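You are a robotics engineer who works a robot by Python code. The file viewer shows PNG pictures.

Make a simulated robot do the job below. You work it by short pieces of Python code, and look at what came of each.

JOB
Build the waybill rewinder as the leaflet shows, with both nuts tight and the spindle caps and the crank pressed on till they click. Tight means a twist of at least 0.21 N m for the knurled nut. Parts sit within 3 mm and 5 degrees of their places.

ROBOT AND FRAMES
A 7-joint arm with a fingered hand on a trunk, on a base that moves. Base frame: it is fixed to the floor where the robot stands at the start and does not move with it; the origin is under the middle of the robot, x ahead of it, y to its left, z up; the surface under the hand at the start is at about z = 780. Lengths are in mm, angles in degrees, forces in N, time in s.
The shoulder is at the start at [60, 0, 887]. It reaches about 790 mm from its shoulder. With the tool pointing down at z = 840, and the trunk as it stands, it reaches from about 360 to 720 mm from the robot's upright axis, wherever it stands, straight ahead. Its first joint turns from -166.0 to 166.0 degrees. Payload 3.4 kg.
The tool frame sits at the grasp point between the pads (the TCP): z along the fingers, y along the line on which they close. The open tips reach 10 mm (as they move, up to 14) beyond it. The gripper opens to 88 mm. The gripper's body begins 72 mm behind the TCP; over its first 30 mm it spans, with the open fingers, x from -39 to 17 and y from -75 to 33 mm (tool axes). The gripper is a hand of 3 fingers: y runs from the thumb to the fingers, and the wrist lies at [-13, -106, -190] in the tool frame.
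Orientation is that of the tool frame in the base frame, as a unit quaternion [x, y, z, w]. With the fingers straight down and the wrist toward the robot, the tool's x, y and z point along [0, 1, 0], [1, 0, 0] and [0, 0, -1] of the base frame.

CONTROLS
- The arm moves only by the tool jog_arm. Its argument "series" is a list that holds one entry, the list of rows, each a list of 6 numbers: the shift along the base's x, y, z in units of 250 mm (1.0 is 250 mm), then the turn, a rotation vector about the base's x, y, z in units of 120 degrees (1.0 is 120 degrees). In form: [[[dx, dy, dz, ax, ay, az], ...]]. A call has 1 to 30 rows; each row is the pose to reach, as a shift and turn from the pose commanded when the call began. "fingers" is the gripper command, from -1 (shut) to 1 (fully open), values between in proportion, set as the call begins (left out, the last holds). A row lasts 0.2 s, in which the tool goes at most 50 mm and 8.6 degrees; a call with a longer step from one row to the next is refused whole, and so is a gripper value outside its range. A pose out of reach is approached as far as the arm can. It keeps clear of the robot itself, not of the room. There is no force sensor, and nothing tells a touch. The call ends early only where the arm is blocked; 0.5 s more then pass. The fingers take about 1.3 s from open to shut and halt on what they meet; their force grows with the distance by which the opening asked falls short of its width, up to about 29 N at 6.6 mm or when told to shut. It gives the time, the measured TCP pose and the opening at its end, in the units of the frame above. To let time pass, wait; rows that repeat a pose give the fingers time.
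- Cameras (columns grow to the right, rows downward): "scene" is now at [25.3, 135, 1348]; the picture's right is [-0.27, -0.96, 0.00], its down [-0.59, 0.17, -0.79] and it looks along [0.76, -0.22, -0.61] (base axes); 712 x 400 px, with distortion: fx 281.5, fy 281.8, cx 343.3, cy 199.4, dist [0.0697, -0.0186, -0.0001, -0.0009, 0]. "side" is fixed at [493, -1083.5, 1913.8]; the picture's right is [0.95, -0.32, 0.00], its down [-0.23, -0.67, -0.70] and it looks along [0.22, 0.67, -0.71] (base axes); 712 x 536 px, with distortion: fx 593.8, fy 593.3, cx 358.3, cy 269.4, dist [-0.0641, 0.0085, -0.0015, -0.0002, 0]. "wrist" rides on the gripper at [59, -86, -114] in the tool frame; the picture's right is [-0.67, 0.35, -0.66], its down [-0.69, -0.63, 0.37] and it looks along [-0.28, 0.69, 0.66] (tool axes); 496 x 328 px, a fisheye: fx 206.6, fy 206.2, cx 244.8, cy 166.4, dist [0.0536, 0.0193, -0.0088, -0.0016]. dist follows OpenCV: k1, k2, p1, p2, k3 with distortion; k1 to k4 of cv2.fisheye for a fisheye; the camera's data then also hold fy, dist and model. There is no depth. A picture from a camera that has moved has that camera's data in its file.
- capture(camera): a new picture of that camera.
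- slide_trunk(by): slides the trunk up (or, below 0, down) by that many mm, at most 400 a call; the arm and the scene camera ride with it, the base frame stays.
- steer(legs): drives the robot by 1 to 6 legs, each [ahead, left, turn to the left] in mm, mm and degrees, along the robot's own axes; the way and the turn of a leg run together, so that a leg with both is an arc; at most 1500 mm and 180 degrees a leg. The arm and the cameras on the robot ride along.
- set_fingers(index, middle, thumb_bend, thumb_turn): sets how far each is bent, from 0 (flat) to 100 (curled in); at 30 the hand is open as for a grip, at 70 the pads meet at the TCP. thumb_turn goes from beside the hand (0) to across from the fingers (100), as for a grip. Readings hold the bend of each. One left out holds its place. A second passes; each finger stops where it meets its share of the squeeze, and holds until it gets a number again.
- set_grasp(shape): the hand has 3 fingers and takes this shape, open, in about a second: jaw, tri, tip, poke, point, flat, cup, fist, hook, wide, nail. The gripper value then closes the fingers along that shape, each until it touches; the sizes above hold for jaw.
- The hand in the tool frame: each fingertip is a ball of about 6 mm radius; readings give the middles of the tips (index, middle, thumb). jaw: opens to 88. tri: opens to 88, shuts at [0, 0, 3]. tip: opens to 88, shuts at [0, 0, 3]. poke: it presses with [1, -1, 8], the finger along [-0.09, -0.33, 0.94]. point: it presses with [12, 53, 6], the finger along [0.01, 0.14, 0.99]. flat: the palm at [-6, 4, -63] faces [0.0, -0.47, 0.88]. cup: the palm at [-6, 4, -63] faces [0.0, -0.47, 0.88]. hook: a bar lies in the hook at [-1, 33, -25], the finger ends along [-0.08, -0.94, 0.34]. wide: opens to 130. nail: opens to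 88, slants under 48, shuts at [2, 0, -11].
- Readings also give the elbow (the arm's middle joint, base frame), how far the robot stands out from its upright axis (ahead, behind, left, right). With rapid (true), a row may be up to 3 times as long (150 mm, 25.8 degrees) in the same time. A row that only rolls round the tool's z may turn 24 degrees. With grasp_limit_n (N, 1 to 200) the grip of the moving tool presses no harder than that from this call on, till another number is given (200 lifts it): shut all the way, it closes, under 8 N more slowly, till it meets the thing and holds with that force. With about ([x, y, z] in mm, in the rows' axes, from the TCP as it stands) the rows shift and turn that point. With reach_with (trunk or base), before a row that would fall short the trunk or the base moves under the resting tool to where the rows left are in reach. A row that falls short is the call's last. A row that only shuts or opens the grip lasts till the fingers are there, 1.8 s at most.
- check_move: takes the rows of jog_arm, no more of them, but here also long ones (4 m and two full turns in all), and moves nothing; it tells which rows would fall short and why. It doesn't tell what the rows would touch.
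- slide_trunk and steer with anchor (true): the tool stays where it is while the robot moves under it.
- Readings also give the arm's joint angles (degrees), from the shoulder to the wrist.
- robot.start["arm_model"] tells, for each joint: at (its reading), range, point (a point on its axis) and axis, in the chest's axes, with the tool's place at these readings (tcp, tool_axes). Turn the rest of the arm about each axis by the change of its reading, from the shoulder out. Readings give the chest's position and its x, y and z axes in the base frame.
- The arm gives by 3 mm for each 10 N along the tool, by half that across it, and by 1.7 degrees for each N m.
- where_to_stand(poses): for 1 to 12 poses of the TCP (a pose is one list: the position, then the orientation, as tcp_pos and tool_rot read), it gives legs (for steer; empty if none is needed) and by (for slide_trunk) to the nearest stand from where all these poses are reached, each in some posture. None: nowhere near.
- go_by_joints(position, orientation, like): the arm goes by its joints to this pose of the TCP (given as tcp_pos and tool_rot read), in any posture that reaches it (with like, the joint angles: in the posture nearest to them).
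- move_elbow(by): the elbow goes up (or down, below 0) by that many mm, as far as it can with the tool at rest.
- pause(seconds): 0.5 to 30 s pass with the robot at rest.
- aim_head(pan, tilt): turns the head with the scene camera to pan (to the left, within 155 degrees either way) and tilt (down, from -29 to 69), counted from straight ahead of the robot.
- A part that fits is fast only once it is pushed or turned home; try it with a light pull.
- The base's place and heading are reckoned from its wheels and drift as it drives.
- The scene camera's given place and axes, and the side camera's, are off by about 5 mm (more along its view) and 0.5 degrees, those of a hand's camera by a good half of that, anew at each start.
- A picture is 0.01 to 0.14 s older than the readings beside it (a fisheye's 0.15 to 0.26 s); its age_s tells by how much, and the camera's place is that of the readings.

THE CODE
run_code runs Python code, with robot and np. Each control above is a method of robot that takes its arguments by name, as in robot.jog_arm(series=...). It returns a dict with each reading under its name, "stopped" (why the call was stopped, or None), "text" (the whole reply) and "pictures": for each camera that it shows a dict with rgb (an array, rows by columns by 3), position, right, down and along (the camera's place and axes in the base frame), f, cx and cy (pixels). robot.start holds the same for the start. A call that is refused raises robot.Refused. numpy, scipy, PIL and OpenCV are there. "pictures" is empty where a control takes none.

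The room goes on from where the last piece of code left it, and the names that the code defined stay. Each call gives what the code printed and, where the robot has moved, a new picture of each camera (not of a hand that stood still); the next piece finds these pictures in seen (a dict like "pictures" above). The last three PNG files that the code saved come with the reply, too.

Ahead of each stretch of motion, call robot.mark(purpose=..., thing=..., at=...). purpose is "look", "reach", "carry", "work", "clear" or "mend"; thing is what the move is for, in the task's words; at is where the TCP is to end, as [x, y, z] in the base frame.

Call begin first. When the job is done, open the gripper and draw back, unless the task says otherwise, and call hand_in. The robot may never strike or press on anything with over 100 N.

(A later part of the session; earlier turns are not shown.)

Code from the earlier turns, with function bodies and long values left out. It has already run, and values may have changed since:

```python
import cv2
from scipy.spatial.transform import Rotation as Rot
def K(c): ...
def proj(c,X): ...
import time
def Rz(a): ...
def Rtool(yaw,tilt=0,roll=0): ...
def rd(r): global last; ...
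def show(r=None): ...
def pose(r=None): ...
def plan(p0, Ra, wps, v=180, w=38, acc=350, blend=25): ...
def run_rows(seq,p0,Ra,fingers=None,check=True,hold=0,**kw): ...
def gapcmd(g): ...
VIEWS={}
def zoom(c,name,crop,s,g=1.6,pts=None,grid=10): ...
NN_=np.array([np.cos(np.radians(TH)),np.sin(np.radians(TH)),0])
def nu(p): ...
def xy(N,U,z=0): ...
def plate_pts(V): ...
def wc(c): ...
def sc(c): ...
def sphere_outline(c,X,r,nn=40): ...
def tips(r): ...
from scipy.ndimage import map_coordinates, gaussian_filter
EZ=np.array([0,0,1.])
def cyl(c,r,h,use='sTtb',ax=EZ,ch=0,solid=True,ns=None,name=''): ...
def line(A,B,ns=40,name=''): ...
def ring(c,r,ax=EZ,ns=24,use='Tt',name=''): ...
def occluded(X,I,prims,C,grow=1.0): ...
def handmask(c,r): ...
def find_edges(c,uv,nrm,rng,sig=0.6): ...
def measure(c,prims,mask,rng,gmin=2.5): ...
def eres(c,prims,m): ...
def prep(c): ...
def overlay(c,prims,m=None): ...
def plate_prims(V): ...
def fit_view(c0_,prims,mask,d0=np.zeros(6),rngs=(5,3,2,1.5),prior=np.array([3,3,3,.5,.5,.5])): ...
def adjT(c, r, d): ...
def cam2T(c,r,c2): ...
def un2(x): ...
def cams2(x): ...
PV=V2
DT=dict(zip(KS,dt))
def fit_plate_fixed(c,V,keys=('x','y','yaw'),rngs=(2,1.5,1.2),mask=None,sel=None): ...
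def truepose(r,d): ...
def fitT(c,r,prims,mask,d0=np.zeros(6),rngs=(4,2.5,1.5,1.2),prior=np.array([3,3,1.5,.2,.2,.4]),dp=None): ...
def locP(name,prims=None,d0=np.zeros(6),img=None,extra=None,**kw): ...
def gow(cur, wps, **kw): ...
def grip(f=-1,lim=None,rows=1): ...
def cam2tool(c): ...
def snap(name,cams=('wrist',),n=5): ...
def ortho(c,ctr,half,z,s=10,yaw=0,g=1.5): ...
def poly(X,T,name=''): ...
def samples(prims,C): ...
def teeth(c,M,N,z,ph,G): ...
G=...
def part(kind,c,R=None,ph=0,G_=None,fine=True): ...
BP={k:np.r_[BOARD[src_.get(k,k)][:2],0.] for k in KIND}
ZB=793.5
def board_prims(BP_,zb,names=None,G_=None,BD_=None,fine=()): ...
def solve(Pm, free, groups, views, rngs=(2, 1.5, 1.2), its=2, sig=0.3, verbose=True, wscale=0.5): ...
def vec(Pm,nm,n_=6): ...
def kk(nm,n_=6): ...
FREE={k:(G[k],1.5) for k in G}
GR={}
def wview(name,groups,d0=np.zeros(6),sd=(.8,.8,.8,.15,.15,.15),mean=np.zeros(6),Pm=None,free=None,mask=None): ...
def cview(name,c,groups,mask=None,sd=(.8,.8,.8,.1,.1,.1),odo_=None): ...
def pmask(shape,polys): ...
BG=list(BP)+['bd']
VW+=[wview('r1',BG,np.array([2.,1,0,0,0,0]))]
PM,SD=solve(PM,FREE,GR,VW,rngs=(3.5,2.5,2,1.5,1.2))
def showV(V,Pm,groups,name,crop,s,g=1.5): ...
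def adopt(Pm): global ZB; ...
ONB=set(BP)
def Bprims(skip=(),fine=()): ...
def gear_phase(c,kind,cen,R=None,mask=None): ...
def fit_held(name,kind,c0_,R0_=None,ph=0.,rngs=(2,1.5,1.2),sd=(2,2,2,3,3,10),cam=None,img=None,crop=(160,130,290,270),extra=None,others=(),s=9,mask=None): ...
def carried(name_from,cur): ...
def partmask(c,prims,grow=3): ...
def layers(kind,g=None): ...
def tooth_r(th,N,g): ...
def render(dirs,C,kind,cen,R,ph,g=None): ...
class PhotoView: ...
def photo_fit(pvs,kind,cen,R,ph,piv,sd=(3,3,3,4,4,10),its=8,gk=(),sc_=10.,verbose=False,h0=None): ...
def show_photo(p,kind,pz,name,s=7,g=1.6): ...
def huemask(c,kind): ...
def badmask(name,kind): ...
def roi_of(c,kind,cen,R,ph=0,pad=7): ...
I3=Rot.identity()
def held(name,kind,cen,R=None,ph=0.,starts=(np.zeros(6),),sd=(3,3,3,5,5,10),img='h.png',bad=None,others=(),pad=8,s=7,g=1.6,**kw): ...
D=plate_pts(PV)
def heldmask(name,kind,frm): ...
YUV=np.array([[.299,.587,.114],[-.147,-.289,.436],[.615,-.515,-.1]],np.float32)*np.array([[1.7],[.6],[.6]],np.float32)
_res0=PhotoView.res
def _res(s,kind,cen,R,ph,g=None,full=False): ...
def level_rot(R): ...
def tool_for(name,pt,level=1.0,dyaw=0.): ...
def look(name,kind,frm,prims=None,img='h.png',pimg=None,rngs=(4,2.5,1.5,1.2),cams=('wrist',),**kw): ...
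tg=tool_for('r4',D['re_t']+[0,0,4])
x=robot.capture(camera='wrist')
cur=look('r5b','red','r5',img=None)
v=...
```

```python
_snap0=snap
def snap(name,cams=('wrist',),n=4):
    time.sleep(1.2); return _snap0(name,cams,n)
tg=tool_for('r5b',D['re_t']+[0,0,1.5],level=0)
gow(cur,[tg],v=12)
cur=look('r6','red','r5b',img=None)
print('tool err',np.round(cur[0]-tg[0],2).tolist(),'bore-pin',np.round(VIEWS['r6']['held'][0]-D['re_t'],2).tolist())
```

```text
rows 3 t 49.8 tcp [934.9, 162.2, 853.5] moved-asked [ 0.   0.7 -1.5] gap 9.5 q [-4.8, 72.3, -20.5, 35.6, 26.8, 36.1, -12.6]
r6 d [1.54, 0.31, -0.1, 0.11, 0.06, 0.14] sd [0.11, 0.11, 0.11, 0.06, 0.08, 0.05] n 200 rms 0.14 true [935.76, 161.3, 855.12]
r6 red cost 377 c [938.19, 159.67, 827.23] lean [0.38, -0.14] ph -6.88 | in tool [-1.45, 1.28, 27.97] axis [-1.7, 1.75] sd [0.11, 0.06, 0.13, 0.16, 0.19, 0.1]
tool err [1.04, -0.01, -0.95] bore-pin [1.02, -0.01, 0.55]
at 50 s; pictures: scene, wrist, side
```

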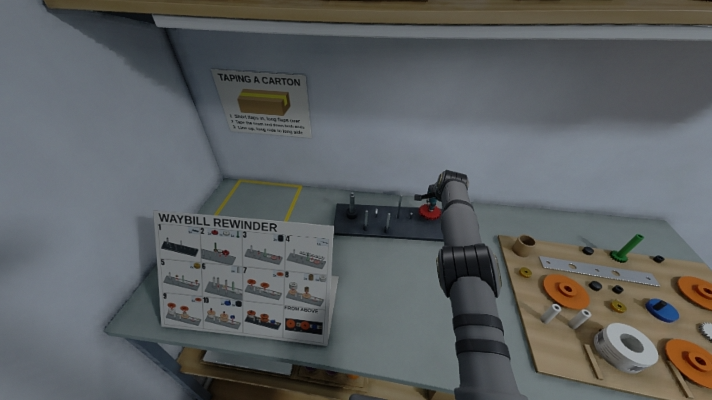

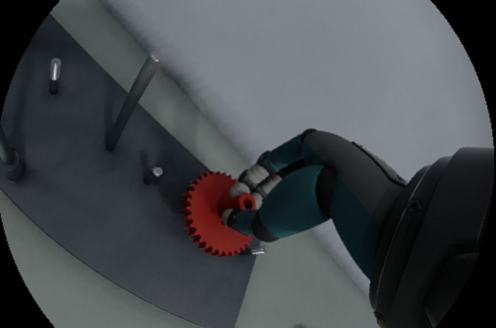

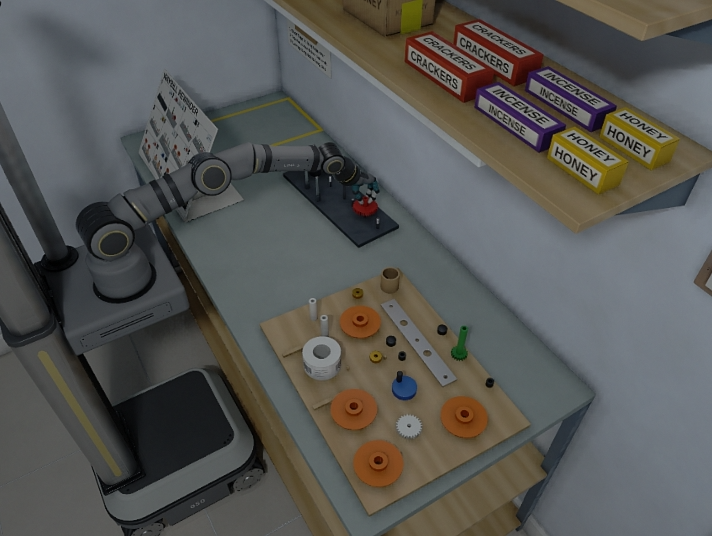

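```python
tg=tool_for('r6',D['re_t']+[0.15,0,0.3],level=0)
gow(cur,[(tg[0],tg[1],5),(tg[0]-[0,0,2.5],tg[1],5),(tg[0]-[0,0,8],tg[1],12)],blend=.5)
cur=look('r7','red','r6')
print('tool err',np.round(cur[0]-tg[0]+[0,0,8],2).tolist(),'bore-pin',np.round(VIEWS['r7']['held'][0]-D['re_t'],2).tolist())
```

```text
rows 6 t 51.4 tcp [934.9, 160.6, 846.6] moved-asked [ 0.9 -1.6  1.4] gap 9.5 q [-4.7, 72.9, -20.2, 35.8, 26.9, 35.2, -12.8]
r7 d [1.82, -0.33, 0.87, 0.17, -0.02, 0.04] sd [0.11, 0.1, 0.1, 0.05, 0.07, 0.05] n 192 rms 0.12 true [935.39, 161.59, 847.55]
r7 red cost 334 c [937.47, 160.05, 820.11] lean [0.38, -0.06] ph -7.01 | in tool [-1.28, 0.91, 27.52] axis [-1.62, 1.94] sd [0.1, 0.07, 0.12, 0.18, 0.21, 0.12]
tool err [0.5, 0.27, 0.69] bore-pin [0.3, 0.37, -6.57]
at 51 s; pictures: scene, wrist, side, h.png
```

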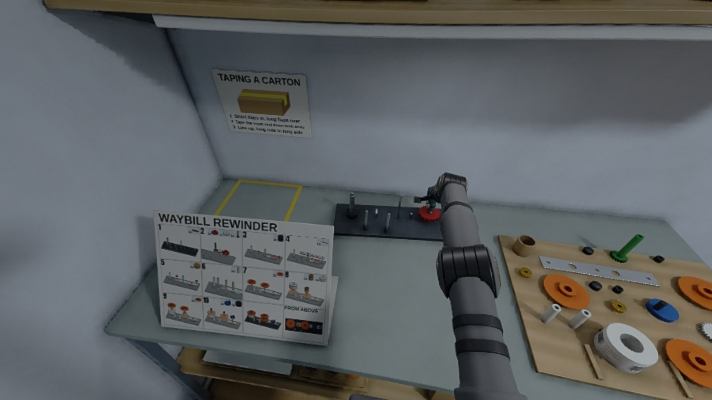

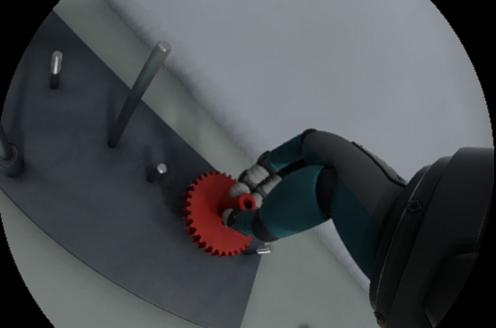

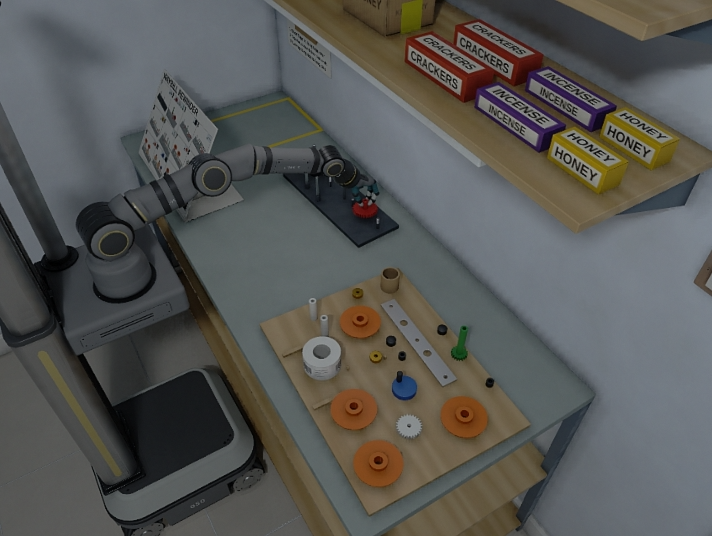

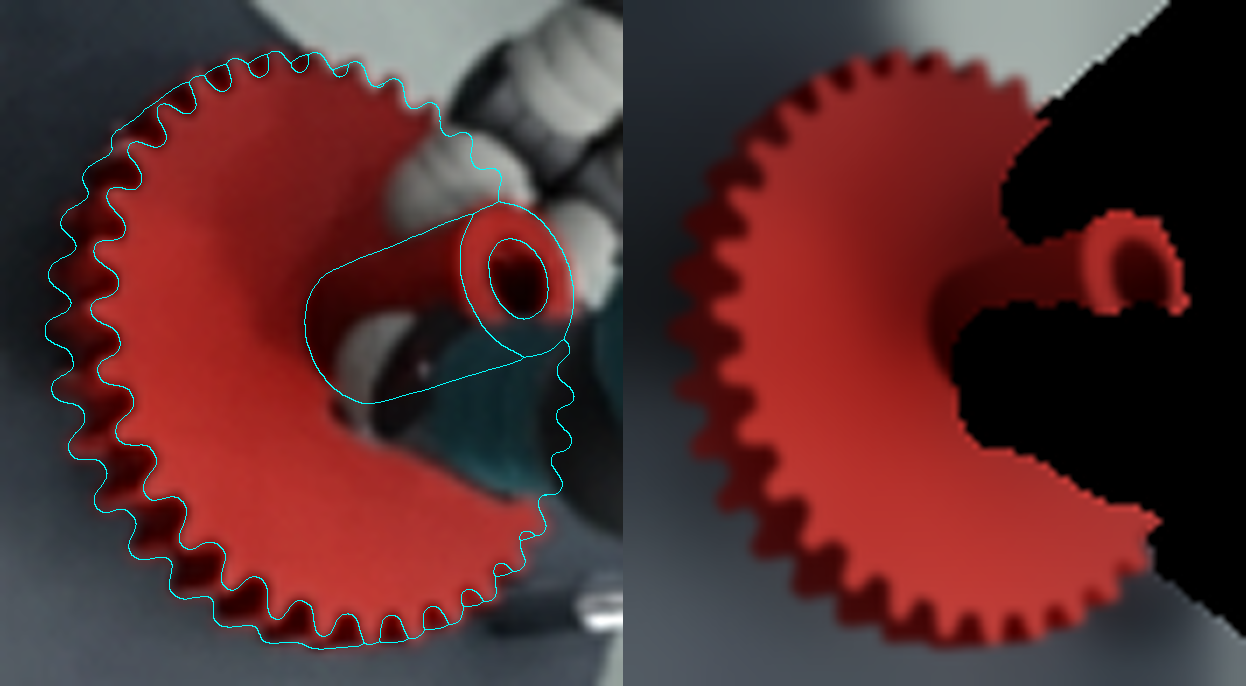

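```python
tg=tool_for('r7',D['re_b']+[0.1,0.1,-1.0],level=0)
gow(cur,[tg],v=35)
cur=look('r8','red','r7')
print('bore-foot',np.round(VIEWS['r8']['held'][0]-D['re_b'],2).tolist())
```

```text
rows 5 t 52.7 tcp [934.2, 162.0, 822.5] moved-asked [-0.5  1.7  3. ] gap 9.5 q [-4.3, 76.2, -19.6, 34.4, 27.0, 33.1, -12.9]
r8 d [1.12, 0.37, 0.86, 0.09, -0.15, 0.02] sd [0.09, 0.09, 0.09, 0.05, 0.08, 0.05] n 185 rms 0.15 true [935.04, 161.63, 821.84]
r8 red cost 336 c [937.13, 160.3, 794.94] lean [-0.49, -0.22] ph -6.96 | in tool [-1.07, 0.88, 26.98] axis [-1.63, 1.26] sd [0.08, 0.07, 0.11, 0.17, 0.19, 0.12]
bore-foot [-0.03, 0.62, 0.88]
at 53 s; pictures: scene, wrist, side, h.png
```

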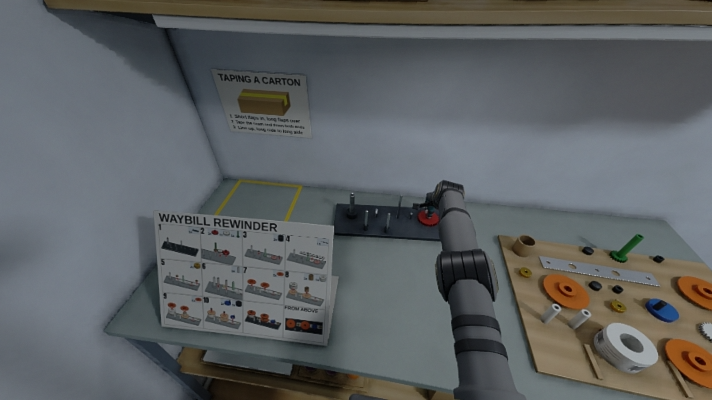

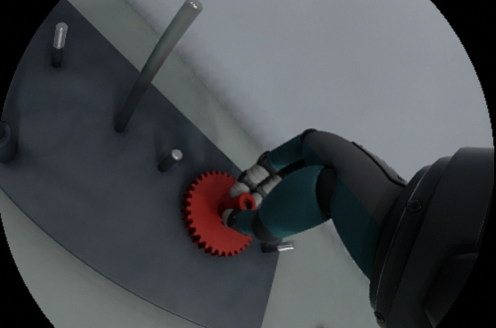

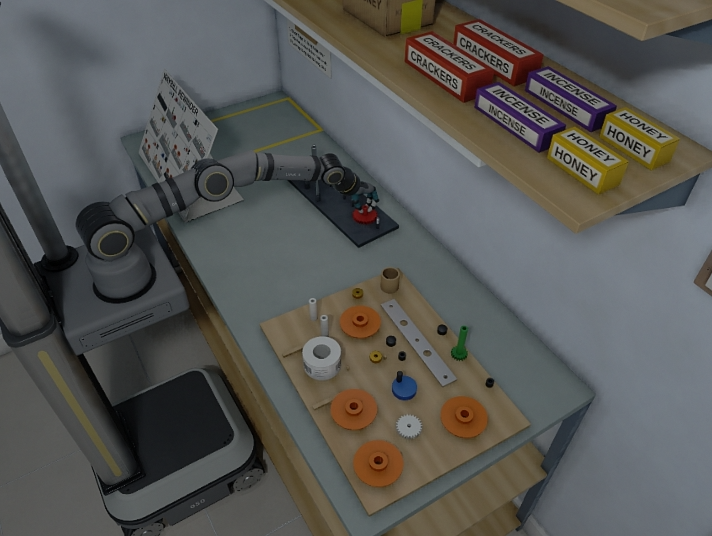

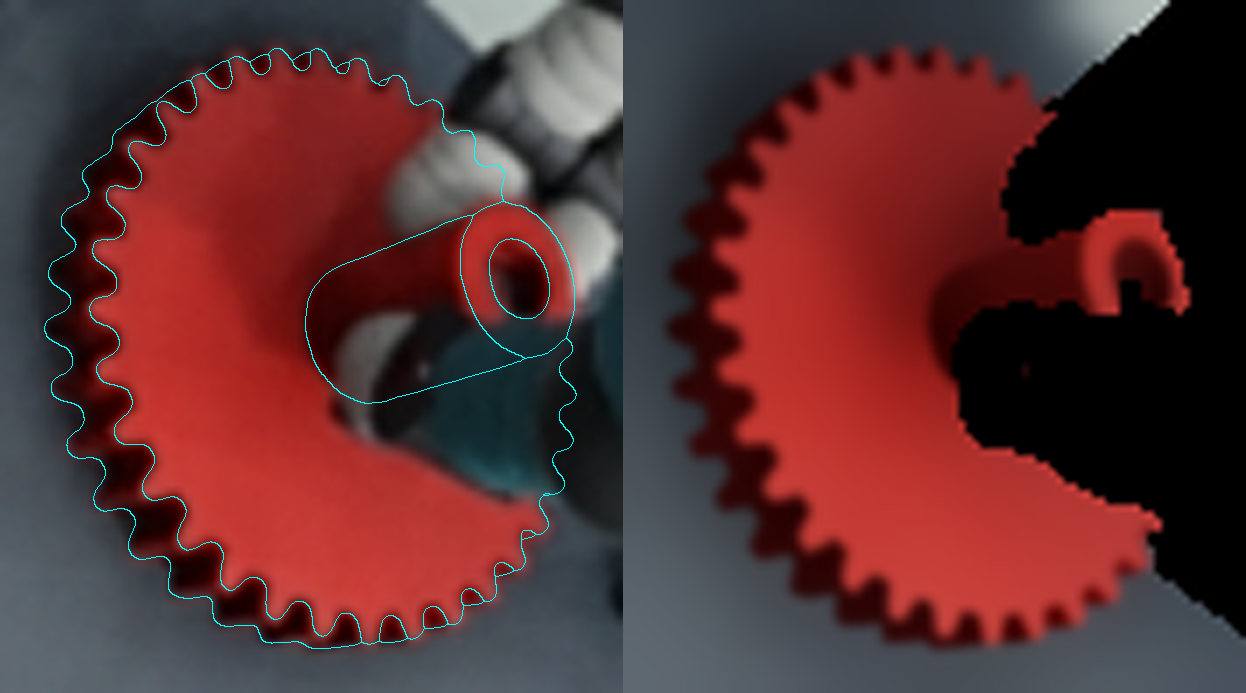

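```python
robot.mark(purpose='clear',thing='red gear',at=list(cur[0]+[0,0,45]))
p0_=cur[0]
run_rows([cur,cur]+plan(cur[0],cur[1],[(p0_+[0,0,45]-5*NN_,None)],v=120),*cur,fingers=gapcmd(32))
snap('r9'); ONP={'red':(D['re_b'].copy(),I3,0.)}
def rebase(h):
    # keep only the lean in R and move the turn about the axis into the phase
    cc,R,ph=h; L=level_rot(R); return cc,L.inv(),ph+np.degrees((L*R).as_rotvec()[2])
h=rebase(VIEWS['r8']['held']); v=VIEWS['r9']
cur=locP('r9',None,VIEWS['r8']['d'],extra=partmask(adjT(wc(v['wrist']),v['r'],VIEWS['r8']['d']),part('red',*h),4))
ONP['red']=held('r9','red',h[0],I3,h[2]); print(ONP['red'][0]-D['re_b'])
```

```text
r9 d [1.21, 0.27, -0.4, 0.07, 0.08, -0.02] sd [0.12, 0.11, 0.11, 0.05, 0.08, 0.04] n 239 rms 0.14 true [930.04, 160.2, 863.65]
r9 red cost 395 c [937.37, 160.4, 794.89] lean [-0.2, -0.37] ph 33.86 | in tool [0.18, 5.48, 68.93] axis [-1.73, 1.12] sd [0.13, 0.11, 0.14, 0.13, 0.13, 0.1]
[0.2 0.7 0.8]
at 55 s; pictures: scene, wrist, side, h.png
```

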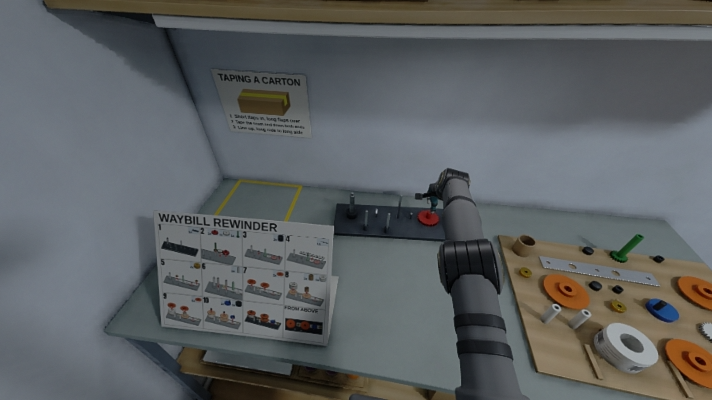

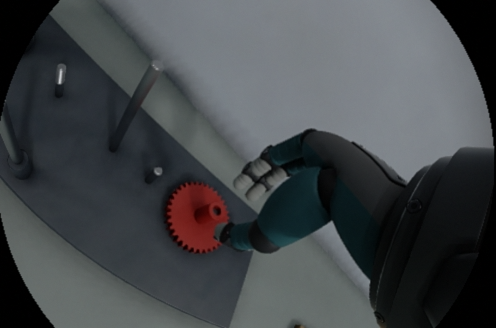

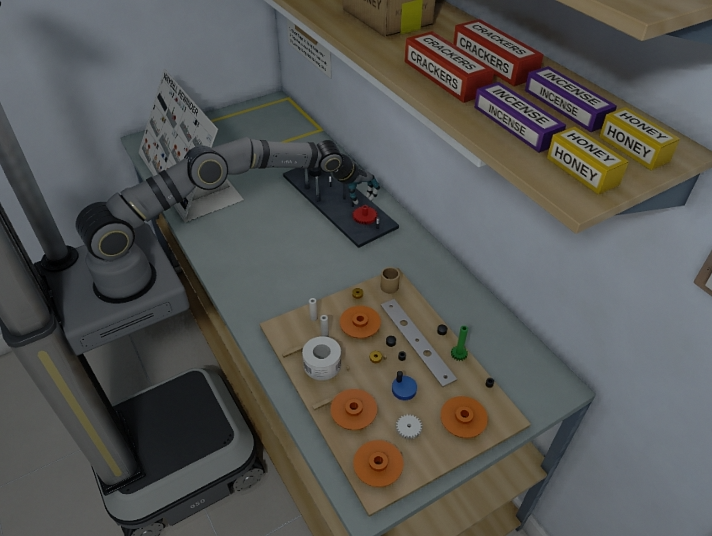

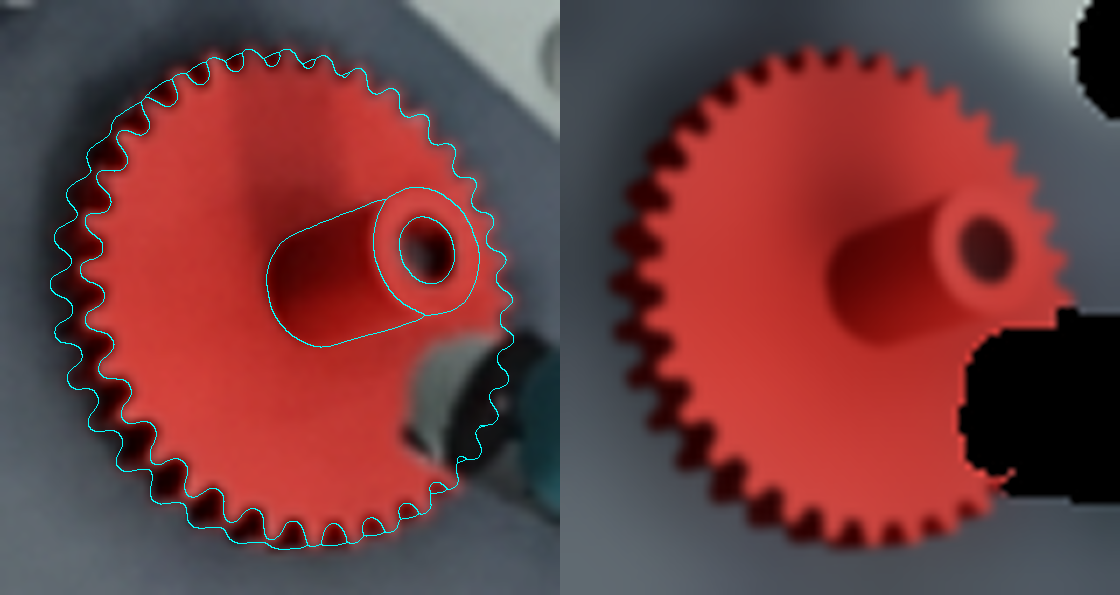

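```python
def set_od(name):
    global OD
    v=VIEWS[name]; OD=(pose(v['r'])[0].copy(),v['d'].copy())
def r2m(p):
    p0,d=OD; return p0+d[:3]+Rz(d[5]).apply(np.array(p,float)-p0)
def d_now(r):
    p=pose(r)[0]; return np.r_[r2m(p)-p,0.05,0,OD[1][5]]
def base_true():
    b=last['robot x, y, heading']; p=r2m([b[0],b[1],0]); return p,b[2]+OD[1][5]
def est(): 
    c=robot.capture(camera='wrist')['pictures']['wrist']; p1,R1=cam2tool(c); p2,R2=pose(); r={'tcp_pos':(p1+p2)/2,'tool_rot':R1.as_quat()}; return truepose(r,d_now(r))
HEAD=12.7
def drive(N,U,head=None):
    head=HEAD if head is None else head
    p,h=base_true(); dlt=xy(N,U)-np.r_[p[:2],0]; dh=head-h
    if abs(dh)<.35: dh=0.
    leg=Rz(-(h+dh/2)).apply(dlt); r=rd(robot.steer(legs=[[float(leg[0]),float(leg[1]),float(dh)]])); p2,h2=base_true()
    print('drove',np.round(leg[:2],1).tolist(),round(dh,2),'-> nu',nu(p2)[:2],round(h2,2),'t',r['t'],r['stopped']); return r
def before_drive(p,R,N,U,head=None):
    # the pose now that becomes (p,R) once the base stands at (N,U)
    head=HEAD if head is None else head
    b,h=base_true(); b=np.r_[b[:2],0]; Q=Rz(h-head if abs(h-head)>=.35 else 0); return b+Q.apply(np.array(p)-xy(N,U)),Q*R
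def shoulder_yaw(p,N,U): d=np.array(p)-xy(N+60,U); return np.degrees(np.arctan2(d[1],d[0]))
def coarse(name,prims,d0,extra=None,span=9,step=1.5,yaws=(-.6,0,.6)):
    v=VIEWS[name]; c0_=wc(prep(v['wrist'])); c=adjT(c0_,v['r'],d0); mask=handmask(c0_,v['r'])
    if extra is not None: mask=mask|extra
    X,T,I=samples(prims,c['position']); uv=proj(c,X); ui=np.round(uv).astype(int); ok=(ui[:,0]>8)&(ui[:,0]<488)&(ui[:,1]>8)&(ui[:,1]<320)&~occluded(X,I,prims,c['position'])
    ok[ok]&=cv2.dilate(mask,np.ones((9,9),np.uint8))[ui[ok,1],ui[ok,0]]==0; X=X[ok];T=T[ok]; tg=proj(c,X+.3*T)-uv[ok]; tg/=np.linalg.norm(tg,axis=1)[:,None]; nr=np.c_[tg[:,1],-tg[:,0]]
    gs=gaussian_filter(c0_['rgb'].astype(float),(1,1,0)); gx=np.gradient(gs,axis=1); gy=np.gradient(gs,axis=0); best=[]
    for ya in yaws:
        for dx in np.arange(-span,span+.1,step):
            for dy in np.arange(-span,span+.1,step):
                d=d0+[dx,dy,0,0,0,ya]; u=np.clip(np.round(proj(adjT(c0_,v['r'],d),X)).astype(int),0,[495,327])
                g=np.linalg.norm(gx[u[:,1],u[:,0]]*nr[:,:1]+gy[u[:,1],u[:,0]]*nr[:,1:],axis=1); best.append((np.sqrt(np.minimum(g,30)).mean(),d))
    best.sort(key=lambda t:-t[0]); return best[0][1]
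def relocate(name,prims,kind=None,frm=None,img=None,cams=('wrist',),span=9):
    snap(name,cams); v=VIEWS[name]; d0=d_now(v['r']); ex=None
    if kind: ex=partmask(adjT(wc(v['wrist']),v['r'],d0),part(kind,*carried(frm,truepose(v['r'],d0))),5)
    d1=coarse(name,prims,d0,ex,span); cur=locP(name,prims,d1,extra=ex,img=img,rngs=(3,2,1.5,1.2),prior=np.array([3,3,1.5,.2,.2,1.]))
    print('  drift',np.round(v['d']-d0,2).tolist()); set_od(name); b,h=base_true(); print('  base',nu(b)[:2],round(h,2)); return cur
set_od('r9'); print(nu(base_true()[0]),base_true()[1])
wp=np.r_[BP['white'][:2],ZB]; NS,US=206,-205
yw=shoulder_yaw(wp,NS,US); print(yw,np.linalg.norm((wp-xy(NS+60,US))[:2]))
hov=before_drive(wp+[0,0,115],Rtool(yw,1),NS,US); print(nu(hov[0]))
robot.mark(purpose='reach',thing='white gear',at=list(wp+[0,0,9]))
gow(cur,[(xy(900,-110,915),Rtool(5,2)),(xy(790,-330,925),Rtool(-18,1)),hov],fingers=gapcmd(72),blend=80,v=230)
drive(NS,US)
cur=relocate('w1',Bprims(),img='a.png',cams=('wrist','side'))
```

```text
[215.  -43.6  -0.4] 12.88468860757427
-37.12987877952233 621.257366728894
[ 675.8 -518.3  908.1]
rows 16 t 59.9 tcp [771.1, -356.6, 907.4] moved-asked [-2.4  0.4 -1.2] gap 73.2 q [36.6, 51.6, -25.9, 65.4, 36.5, 31.1, -22.1]
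drove [-9.6, -161.4] 0.0 -> nu [ 203.2 -202.6] 12.98 t 61.3 None
w1 d [1.51, -3.49, -0.83, 0.09, -0.16, -0.25] sd [0.12, 0.12, 0.13, 0.05, 0.05, 0.02] n 637 rms 0.33 true [801.81, -517.99, 907.61]
  drift [0.48, -3.79, -0.43, 0.04, -0.16, -0.23]
  base [ 204.7 -204.5] 12.75
at 61 s; pictures: scene, wrist, side, a.png
```

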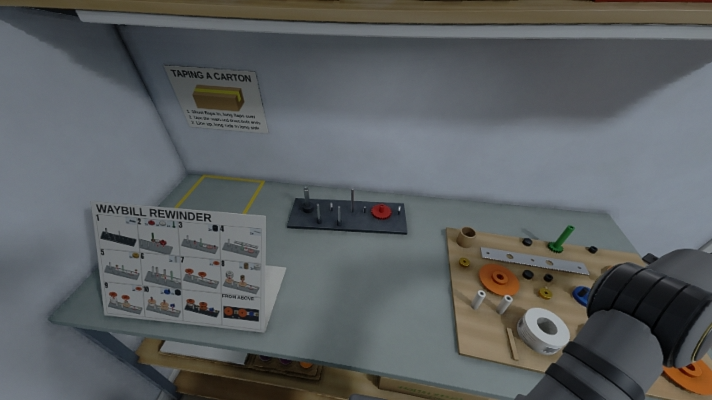

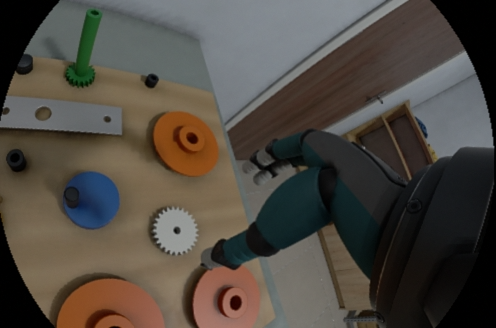

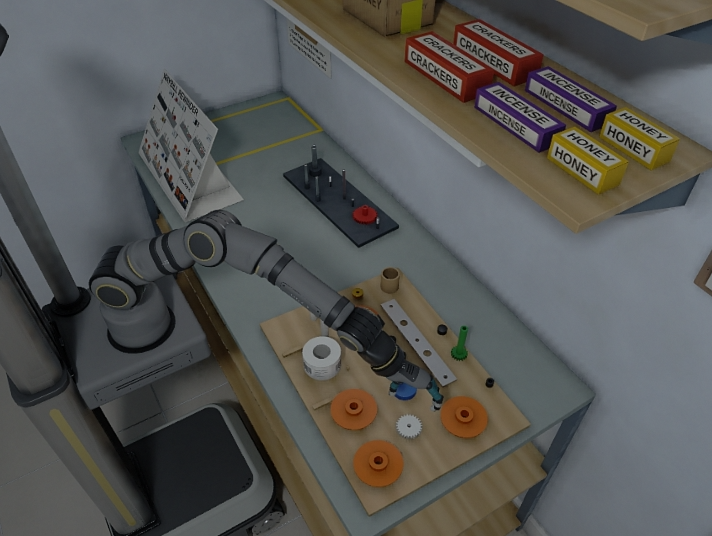

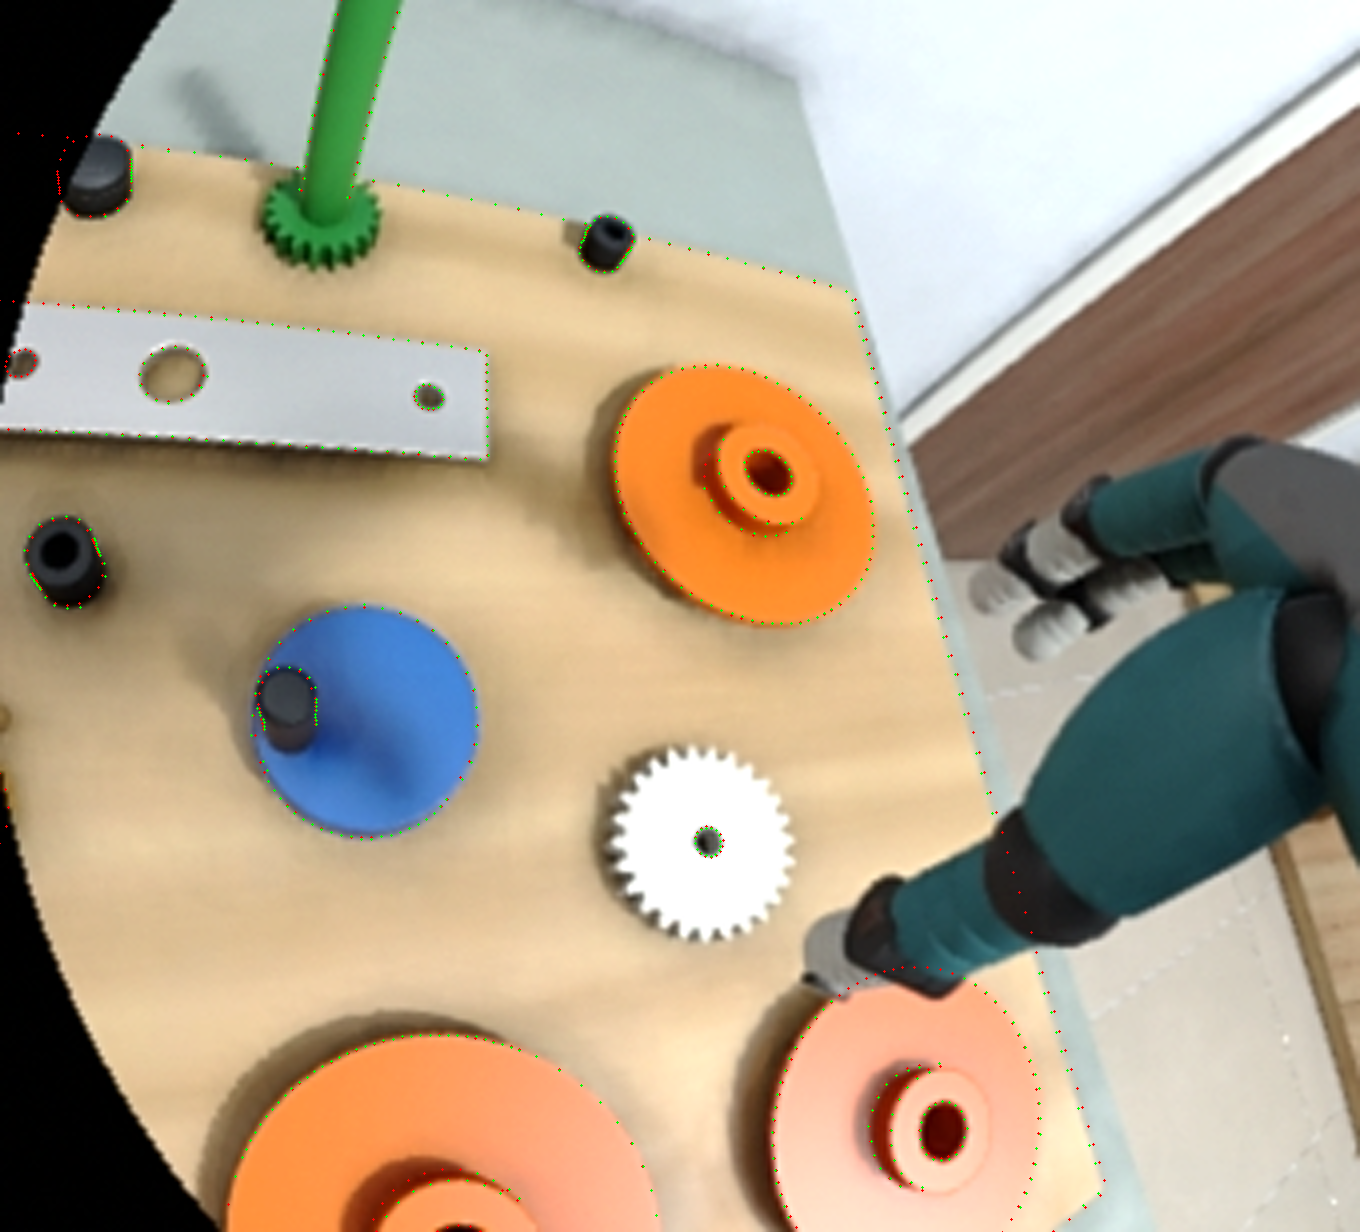

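```python
for k in ('g_h','red_h','red_r','tw','ded','wh_h'): PM[k]=G[k]; FREE[k]=(G[k],.05)
PM['slope']=G['slope'];PM['add']=G['add']
for i in range(3): PM[f'red_{i}']=BP['red'][i]
VW+=[wview('r2',BG,VIEWS['r2']['d']),wview('w1',[g for g in BG if g!='red'],VIEWS['w1']['d'],sd=(5,5,.8,.15,.15,1))]
PM,SD=solve(PM,FREE,GR,VW,rngs=(2,1.5,1.2))
print({k:round(float(PM[k]),1) for k in list(G)+['zb','pl_z','pl_x','pl_y','pl_yaw']})
for nm in('calw','w1_d'): print(nm,np.round(vec(PM,nm),2).tolist(),np.round(vec(SD,nm),2).tolist())
adopt(PM); PV['x']+=.5; PV['y']+=.25; G['bore']=4.3; D=plate_pts(PV)
cur=locP('w1',Bprims(),vec(PM,'w1_d')); set_od('w1')
wp=np.r_[BP['white'][:2],ZB]; ph,q_=gear_phase(VIEWS['w1']['cam'],'white',wp); print(ph,q_)
h=held('w1','white',wp,I3,ph,sd=(2,2,.01,.01,.01,5),img='a.png',g=1.2,s=9)
```

```text
views [('side', 2121, 0.2), ('C2', 1094, 0.19), ('C0', 1534, 0.26), ('Cp3', 1727, 0.21), ('p1', 431, 0.15), ('p2', 442, 0.11), ('p3', 369, 0.19), ('p4', 336, 0.19), ('r1', 942, 0.23), ('r2', 886, 0.26), ('w1', 643, 0.27)]
{'tw': 1.4, 'ded': 1.8, 'g_h': 10.2, 'red_r': 8.2, 'red_h': 36.2, 'bore': 4.0, 'gr_r': 7.9, 'gr_h': 95.8, 'sp_r': 8.6, 'sp_h': 12.9, 'cap_r': 11.6, 'cap_h': 13.7, 'nut_r': 14.1, 'nut_h': 15.6, 'nut_h0': 4.7, 'rol_r': 9.1, 'rol_h': 64.1, 'fl_R': 49.9, 'fl_r': 18.8, 'fl_h0': 12.4, 'fl_h1': 12.7, 'fl_h': 22.8, 'fl_b': 8.6, 'roll_R': 43.0, 'roll_r': 19.6, 'roll_h': 49.9, 'core_R': 22.9, 'core_r': 18.9, 'core_h': 50.3, 'cr_R': 28.1, 'cr_h': 13.2, 'kn_r': 6.2, 'kn_h': 41.7, 'kn_o': 19.1, 'br_w': 20.1, 'br_L': 93.1, 'br_R': 183.1, 'br_h': 5.1, 'br_B': 9.1, 'br_s': 4.3, 'wh_h': 10.0, 'slope': 0.4, 'add': 1.3, 'zb': 793.1, 'pl_z': 793.9, 'pl_x': 906.1, 'pl_y': 259.5, 'pl_yaw': 17.0}
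calw [-0.28, -0.97, -0.37, 0.16, 0.27, 0.05] [1.18, 0.88, 1.05, 0.08, 0.08, 0.08]
w1_d [1.12, -3.48, -0.56, 0.06, -0.07, -0.23] [0.75, 0.66, 0.43, 0.09, 0.09, 0.08]
w1 d [1.05, -3.48, -0.64, 0.05, -0.11, -0.23] sd [0.11, 0.11, 0.12, 0.05, 0.05, 0.02] n 639 rms 0.27 true [801.36, -517.98, 907.8]
-5.654036146183456 0.6620616734884317
w1 white cost 345 c [799.7, -516.11, 793.13] lean [0.0, 0.0] ph -5.72 | in tool [0.03, -4.44, 114.61] axis [0.23, 1.0] sd [0.04, 0.04, 0.0, 0.0, 0.0, 0.08]
at 61 s; pictures: a.png
```

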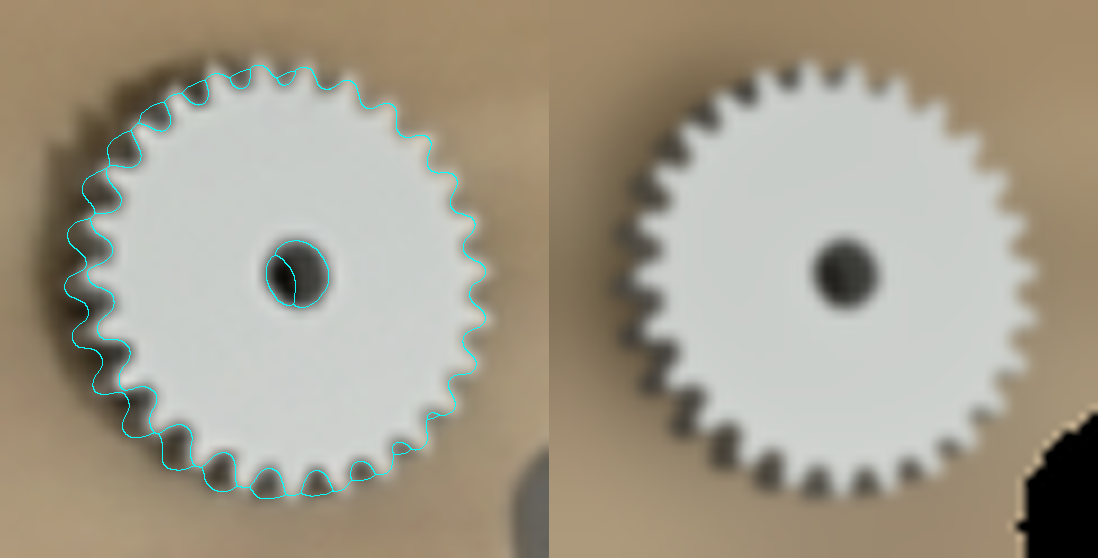

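```python
BP['white']=np.r_[h[0][:2],h[2]]
Rg=Rtool(-40.3,1); tg=np.r_[BP['white'][:2],ZB+7.3]-Rg.apply([-1.2,0.5,3])
gow(cur,[(tg+[0,0,22],Rg),(tg,Rg,40)],v=130)
snap('w2'); ex=partmask(VIEWS['w1']['cam'],[],0)
cur=locP('w2',Bprims(),d_now(VIEWS['w2']['r']),img='b.png'); print('err',cur[0]-tg,np.degrees((cur[1]*Rg.inv()).as_rotvec()),last['fingertips'])
```

```text
rows 8 t 63.6 tcp [799.1, -512.7, 803.5] moved-asked [-0.3 -1.7 -0.5] gap 73.2 q [38.4, 61.5, -20.5, 67.0, 39.4, 18.0, -23.2]
w2 d [1.76, 0.04, 0.62, -0.15, 0.01, -0.13] sd [0.04, 0.05, 0.06, 0.04, 0.03, 0.02] n 462 rms 0.24 true [801.08, -511.53, 804.44]
err [1.  3.3 1. ] [-0.2 -0.3  0.1] [[4.2, 41.7, 3.5], [-10.3, 41.7, 3.5], [0.1, -43.3, 2.6]]
at 64 s; pictures: scene, wrist, side, b.png
```

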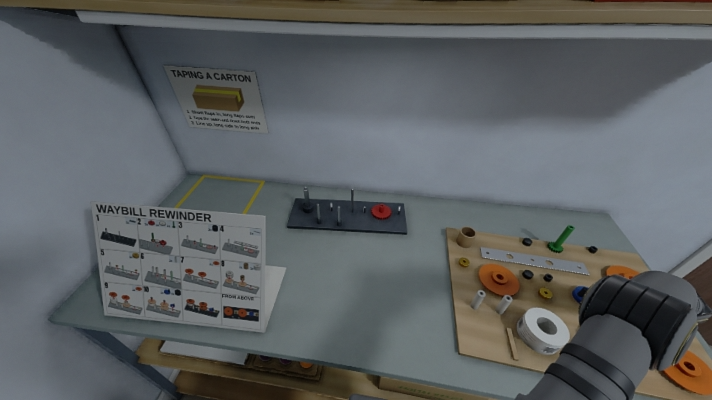

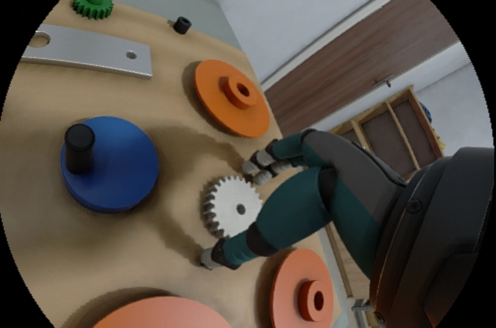

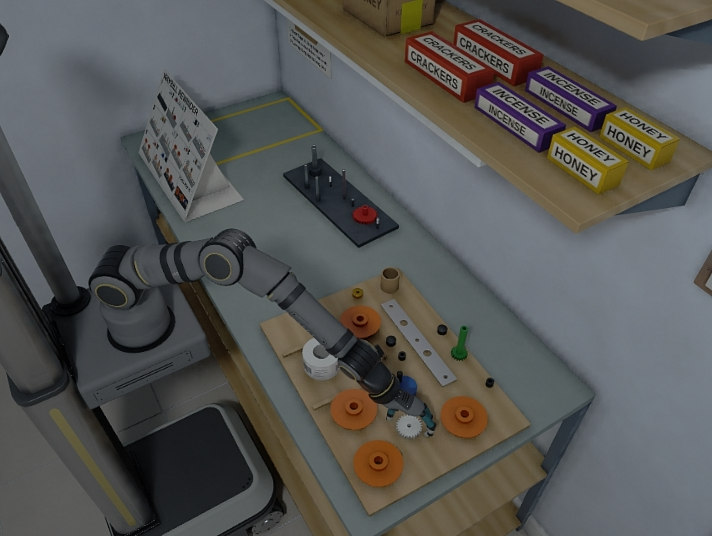

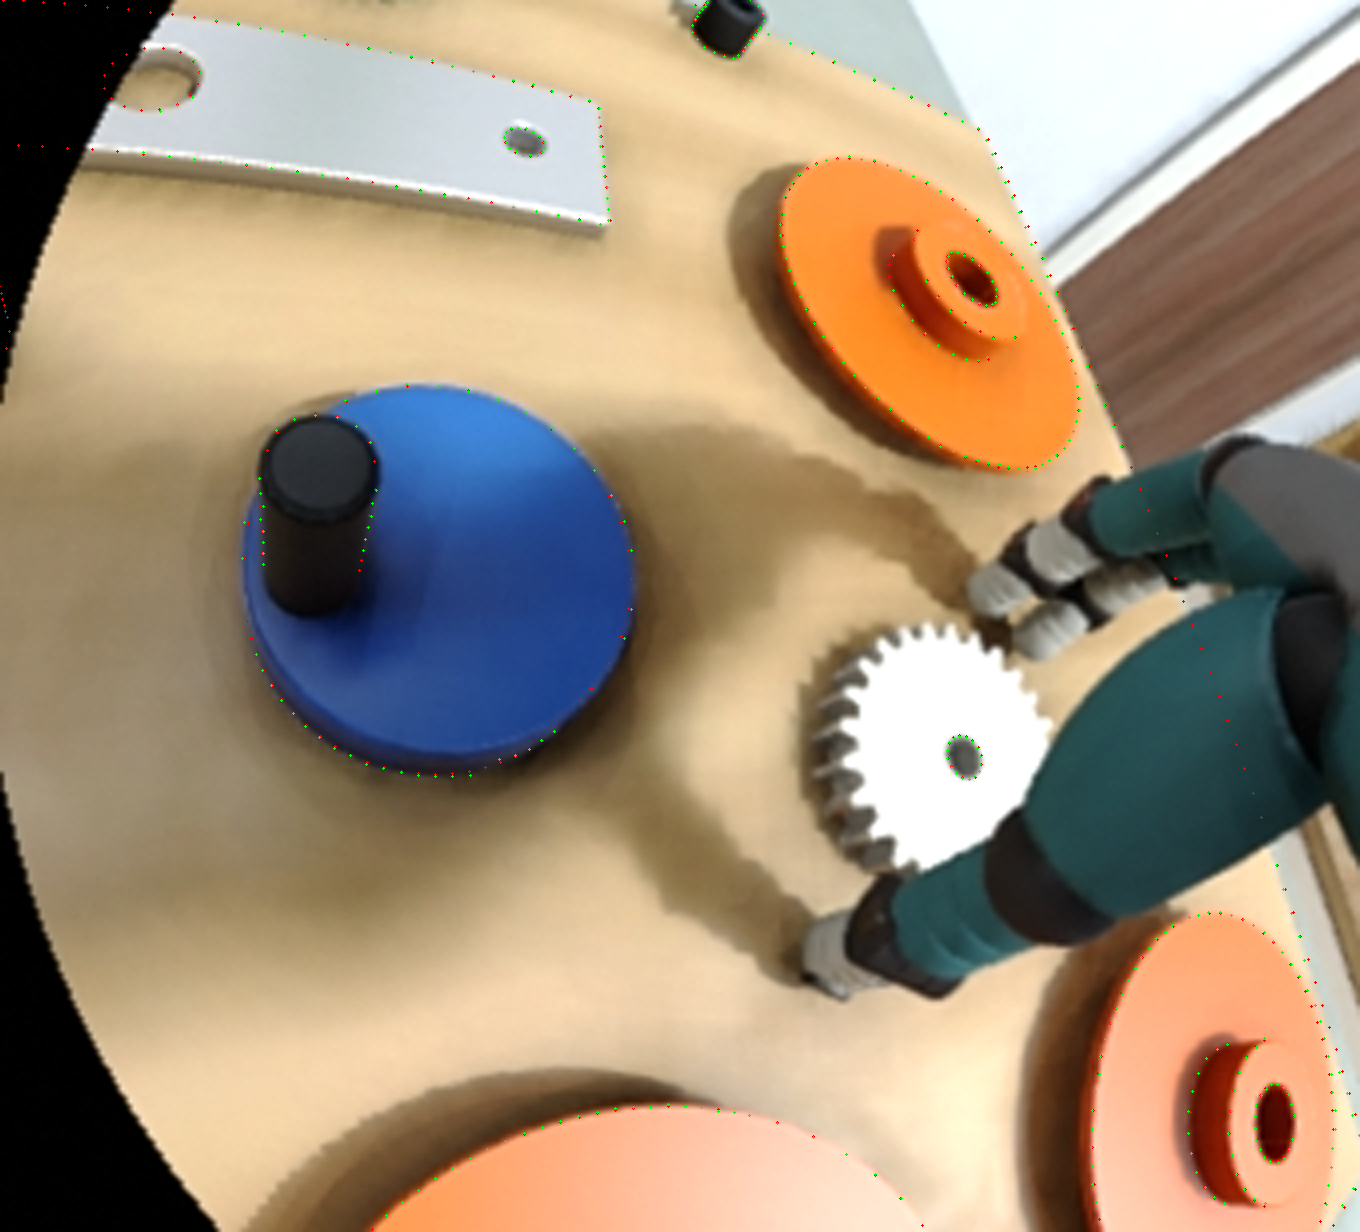

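```python
set_od('w2')
gow(cur,[(tg-[0,0,.3],Rg)],v=15)
grip(-1,10)
snap('w3'); v=VIEWS['w3']; d0=d_now(v['r'])
cur=locP('w3',Bprims(skip=('white',)),d0,extra=partmask(adjT(wc(v['wrist']),v['r'],d0),part('white',np.r_[BP['white'][:2],ZB]),4))
h=held('w3','white',np.r_[BP['white'][:2],ZB],I3,BP['white'][2],starts=[np.array([0,0,0,0,0,a]) for a in(-4.6,0,4.6)],img='a.png',g=1.2,s=9)
```

```text
rows 2 t 64.2 tcp [798.4, -514.3, 802.7] moved-asked [0.3 1.7 0.5] gap 73.2 q [38.5, 62.5, -21.2, 65.5, 39.1, 19.4, -22.6]
t 66.0 gap 44.1 tips [[4.6, 24.5, 2.9], [-9.8, 26.4, 2.4], [-0.2, -32.7, 2.4]] tcp [798.2, -514.3, 802.6] None
w3 d [1.83, -0.61, 0.56, -0.16, -0.09, -0.2] sd [0.05, 0.05, 0.06, 0.04, 0.03, 0.02] n 440 rms 0.24 true [799.78, -514.99, 802.82]
costs [723, 869, 580]
w3 white cost 412 c [796.06, -513.76, 792.93] lean [-0.36, 0.78] ph -5.37 | in tool [-1.44, -3.75, 9.86] axis [0.19, -0.12] sd [0.05, 0.1, 0.13, 0.15, 0.2, 0.12]
at 66 s; pictures: scene, wrist, side, a.png
```

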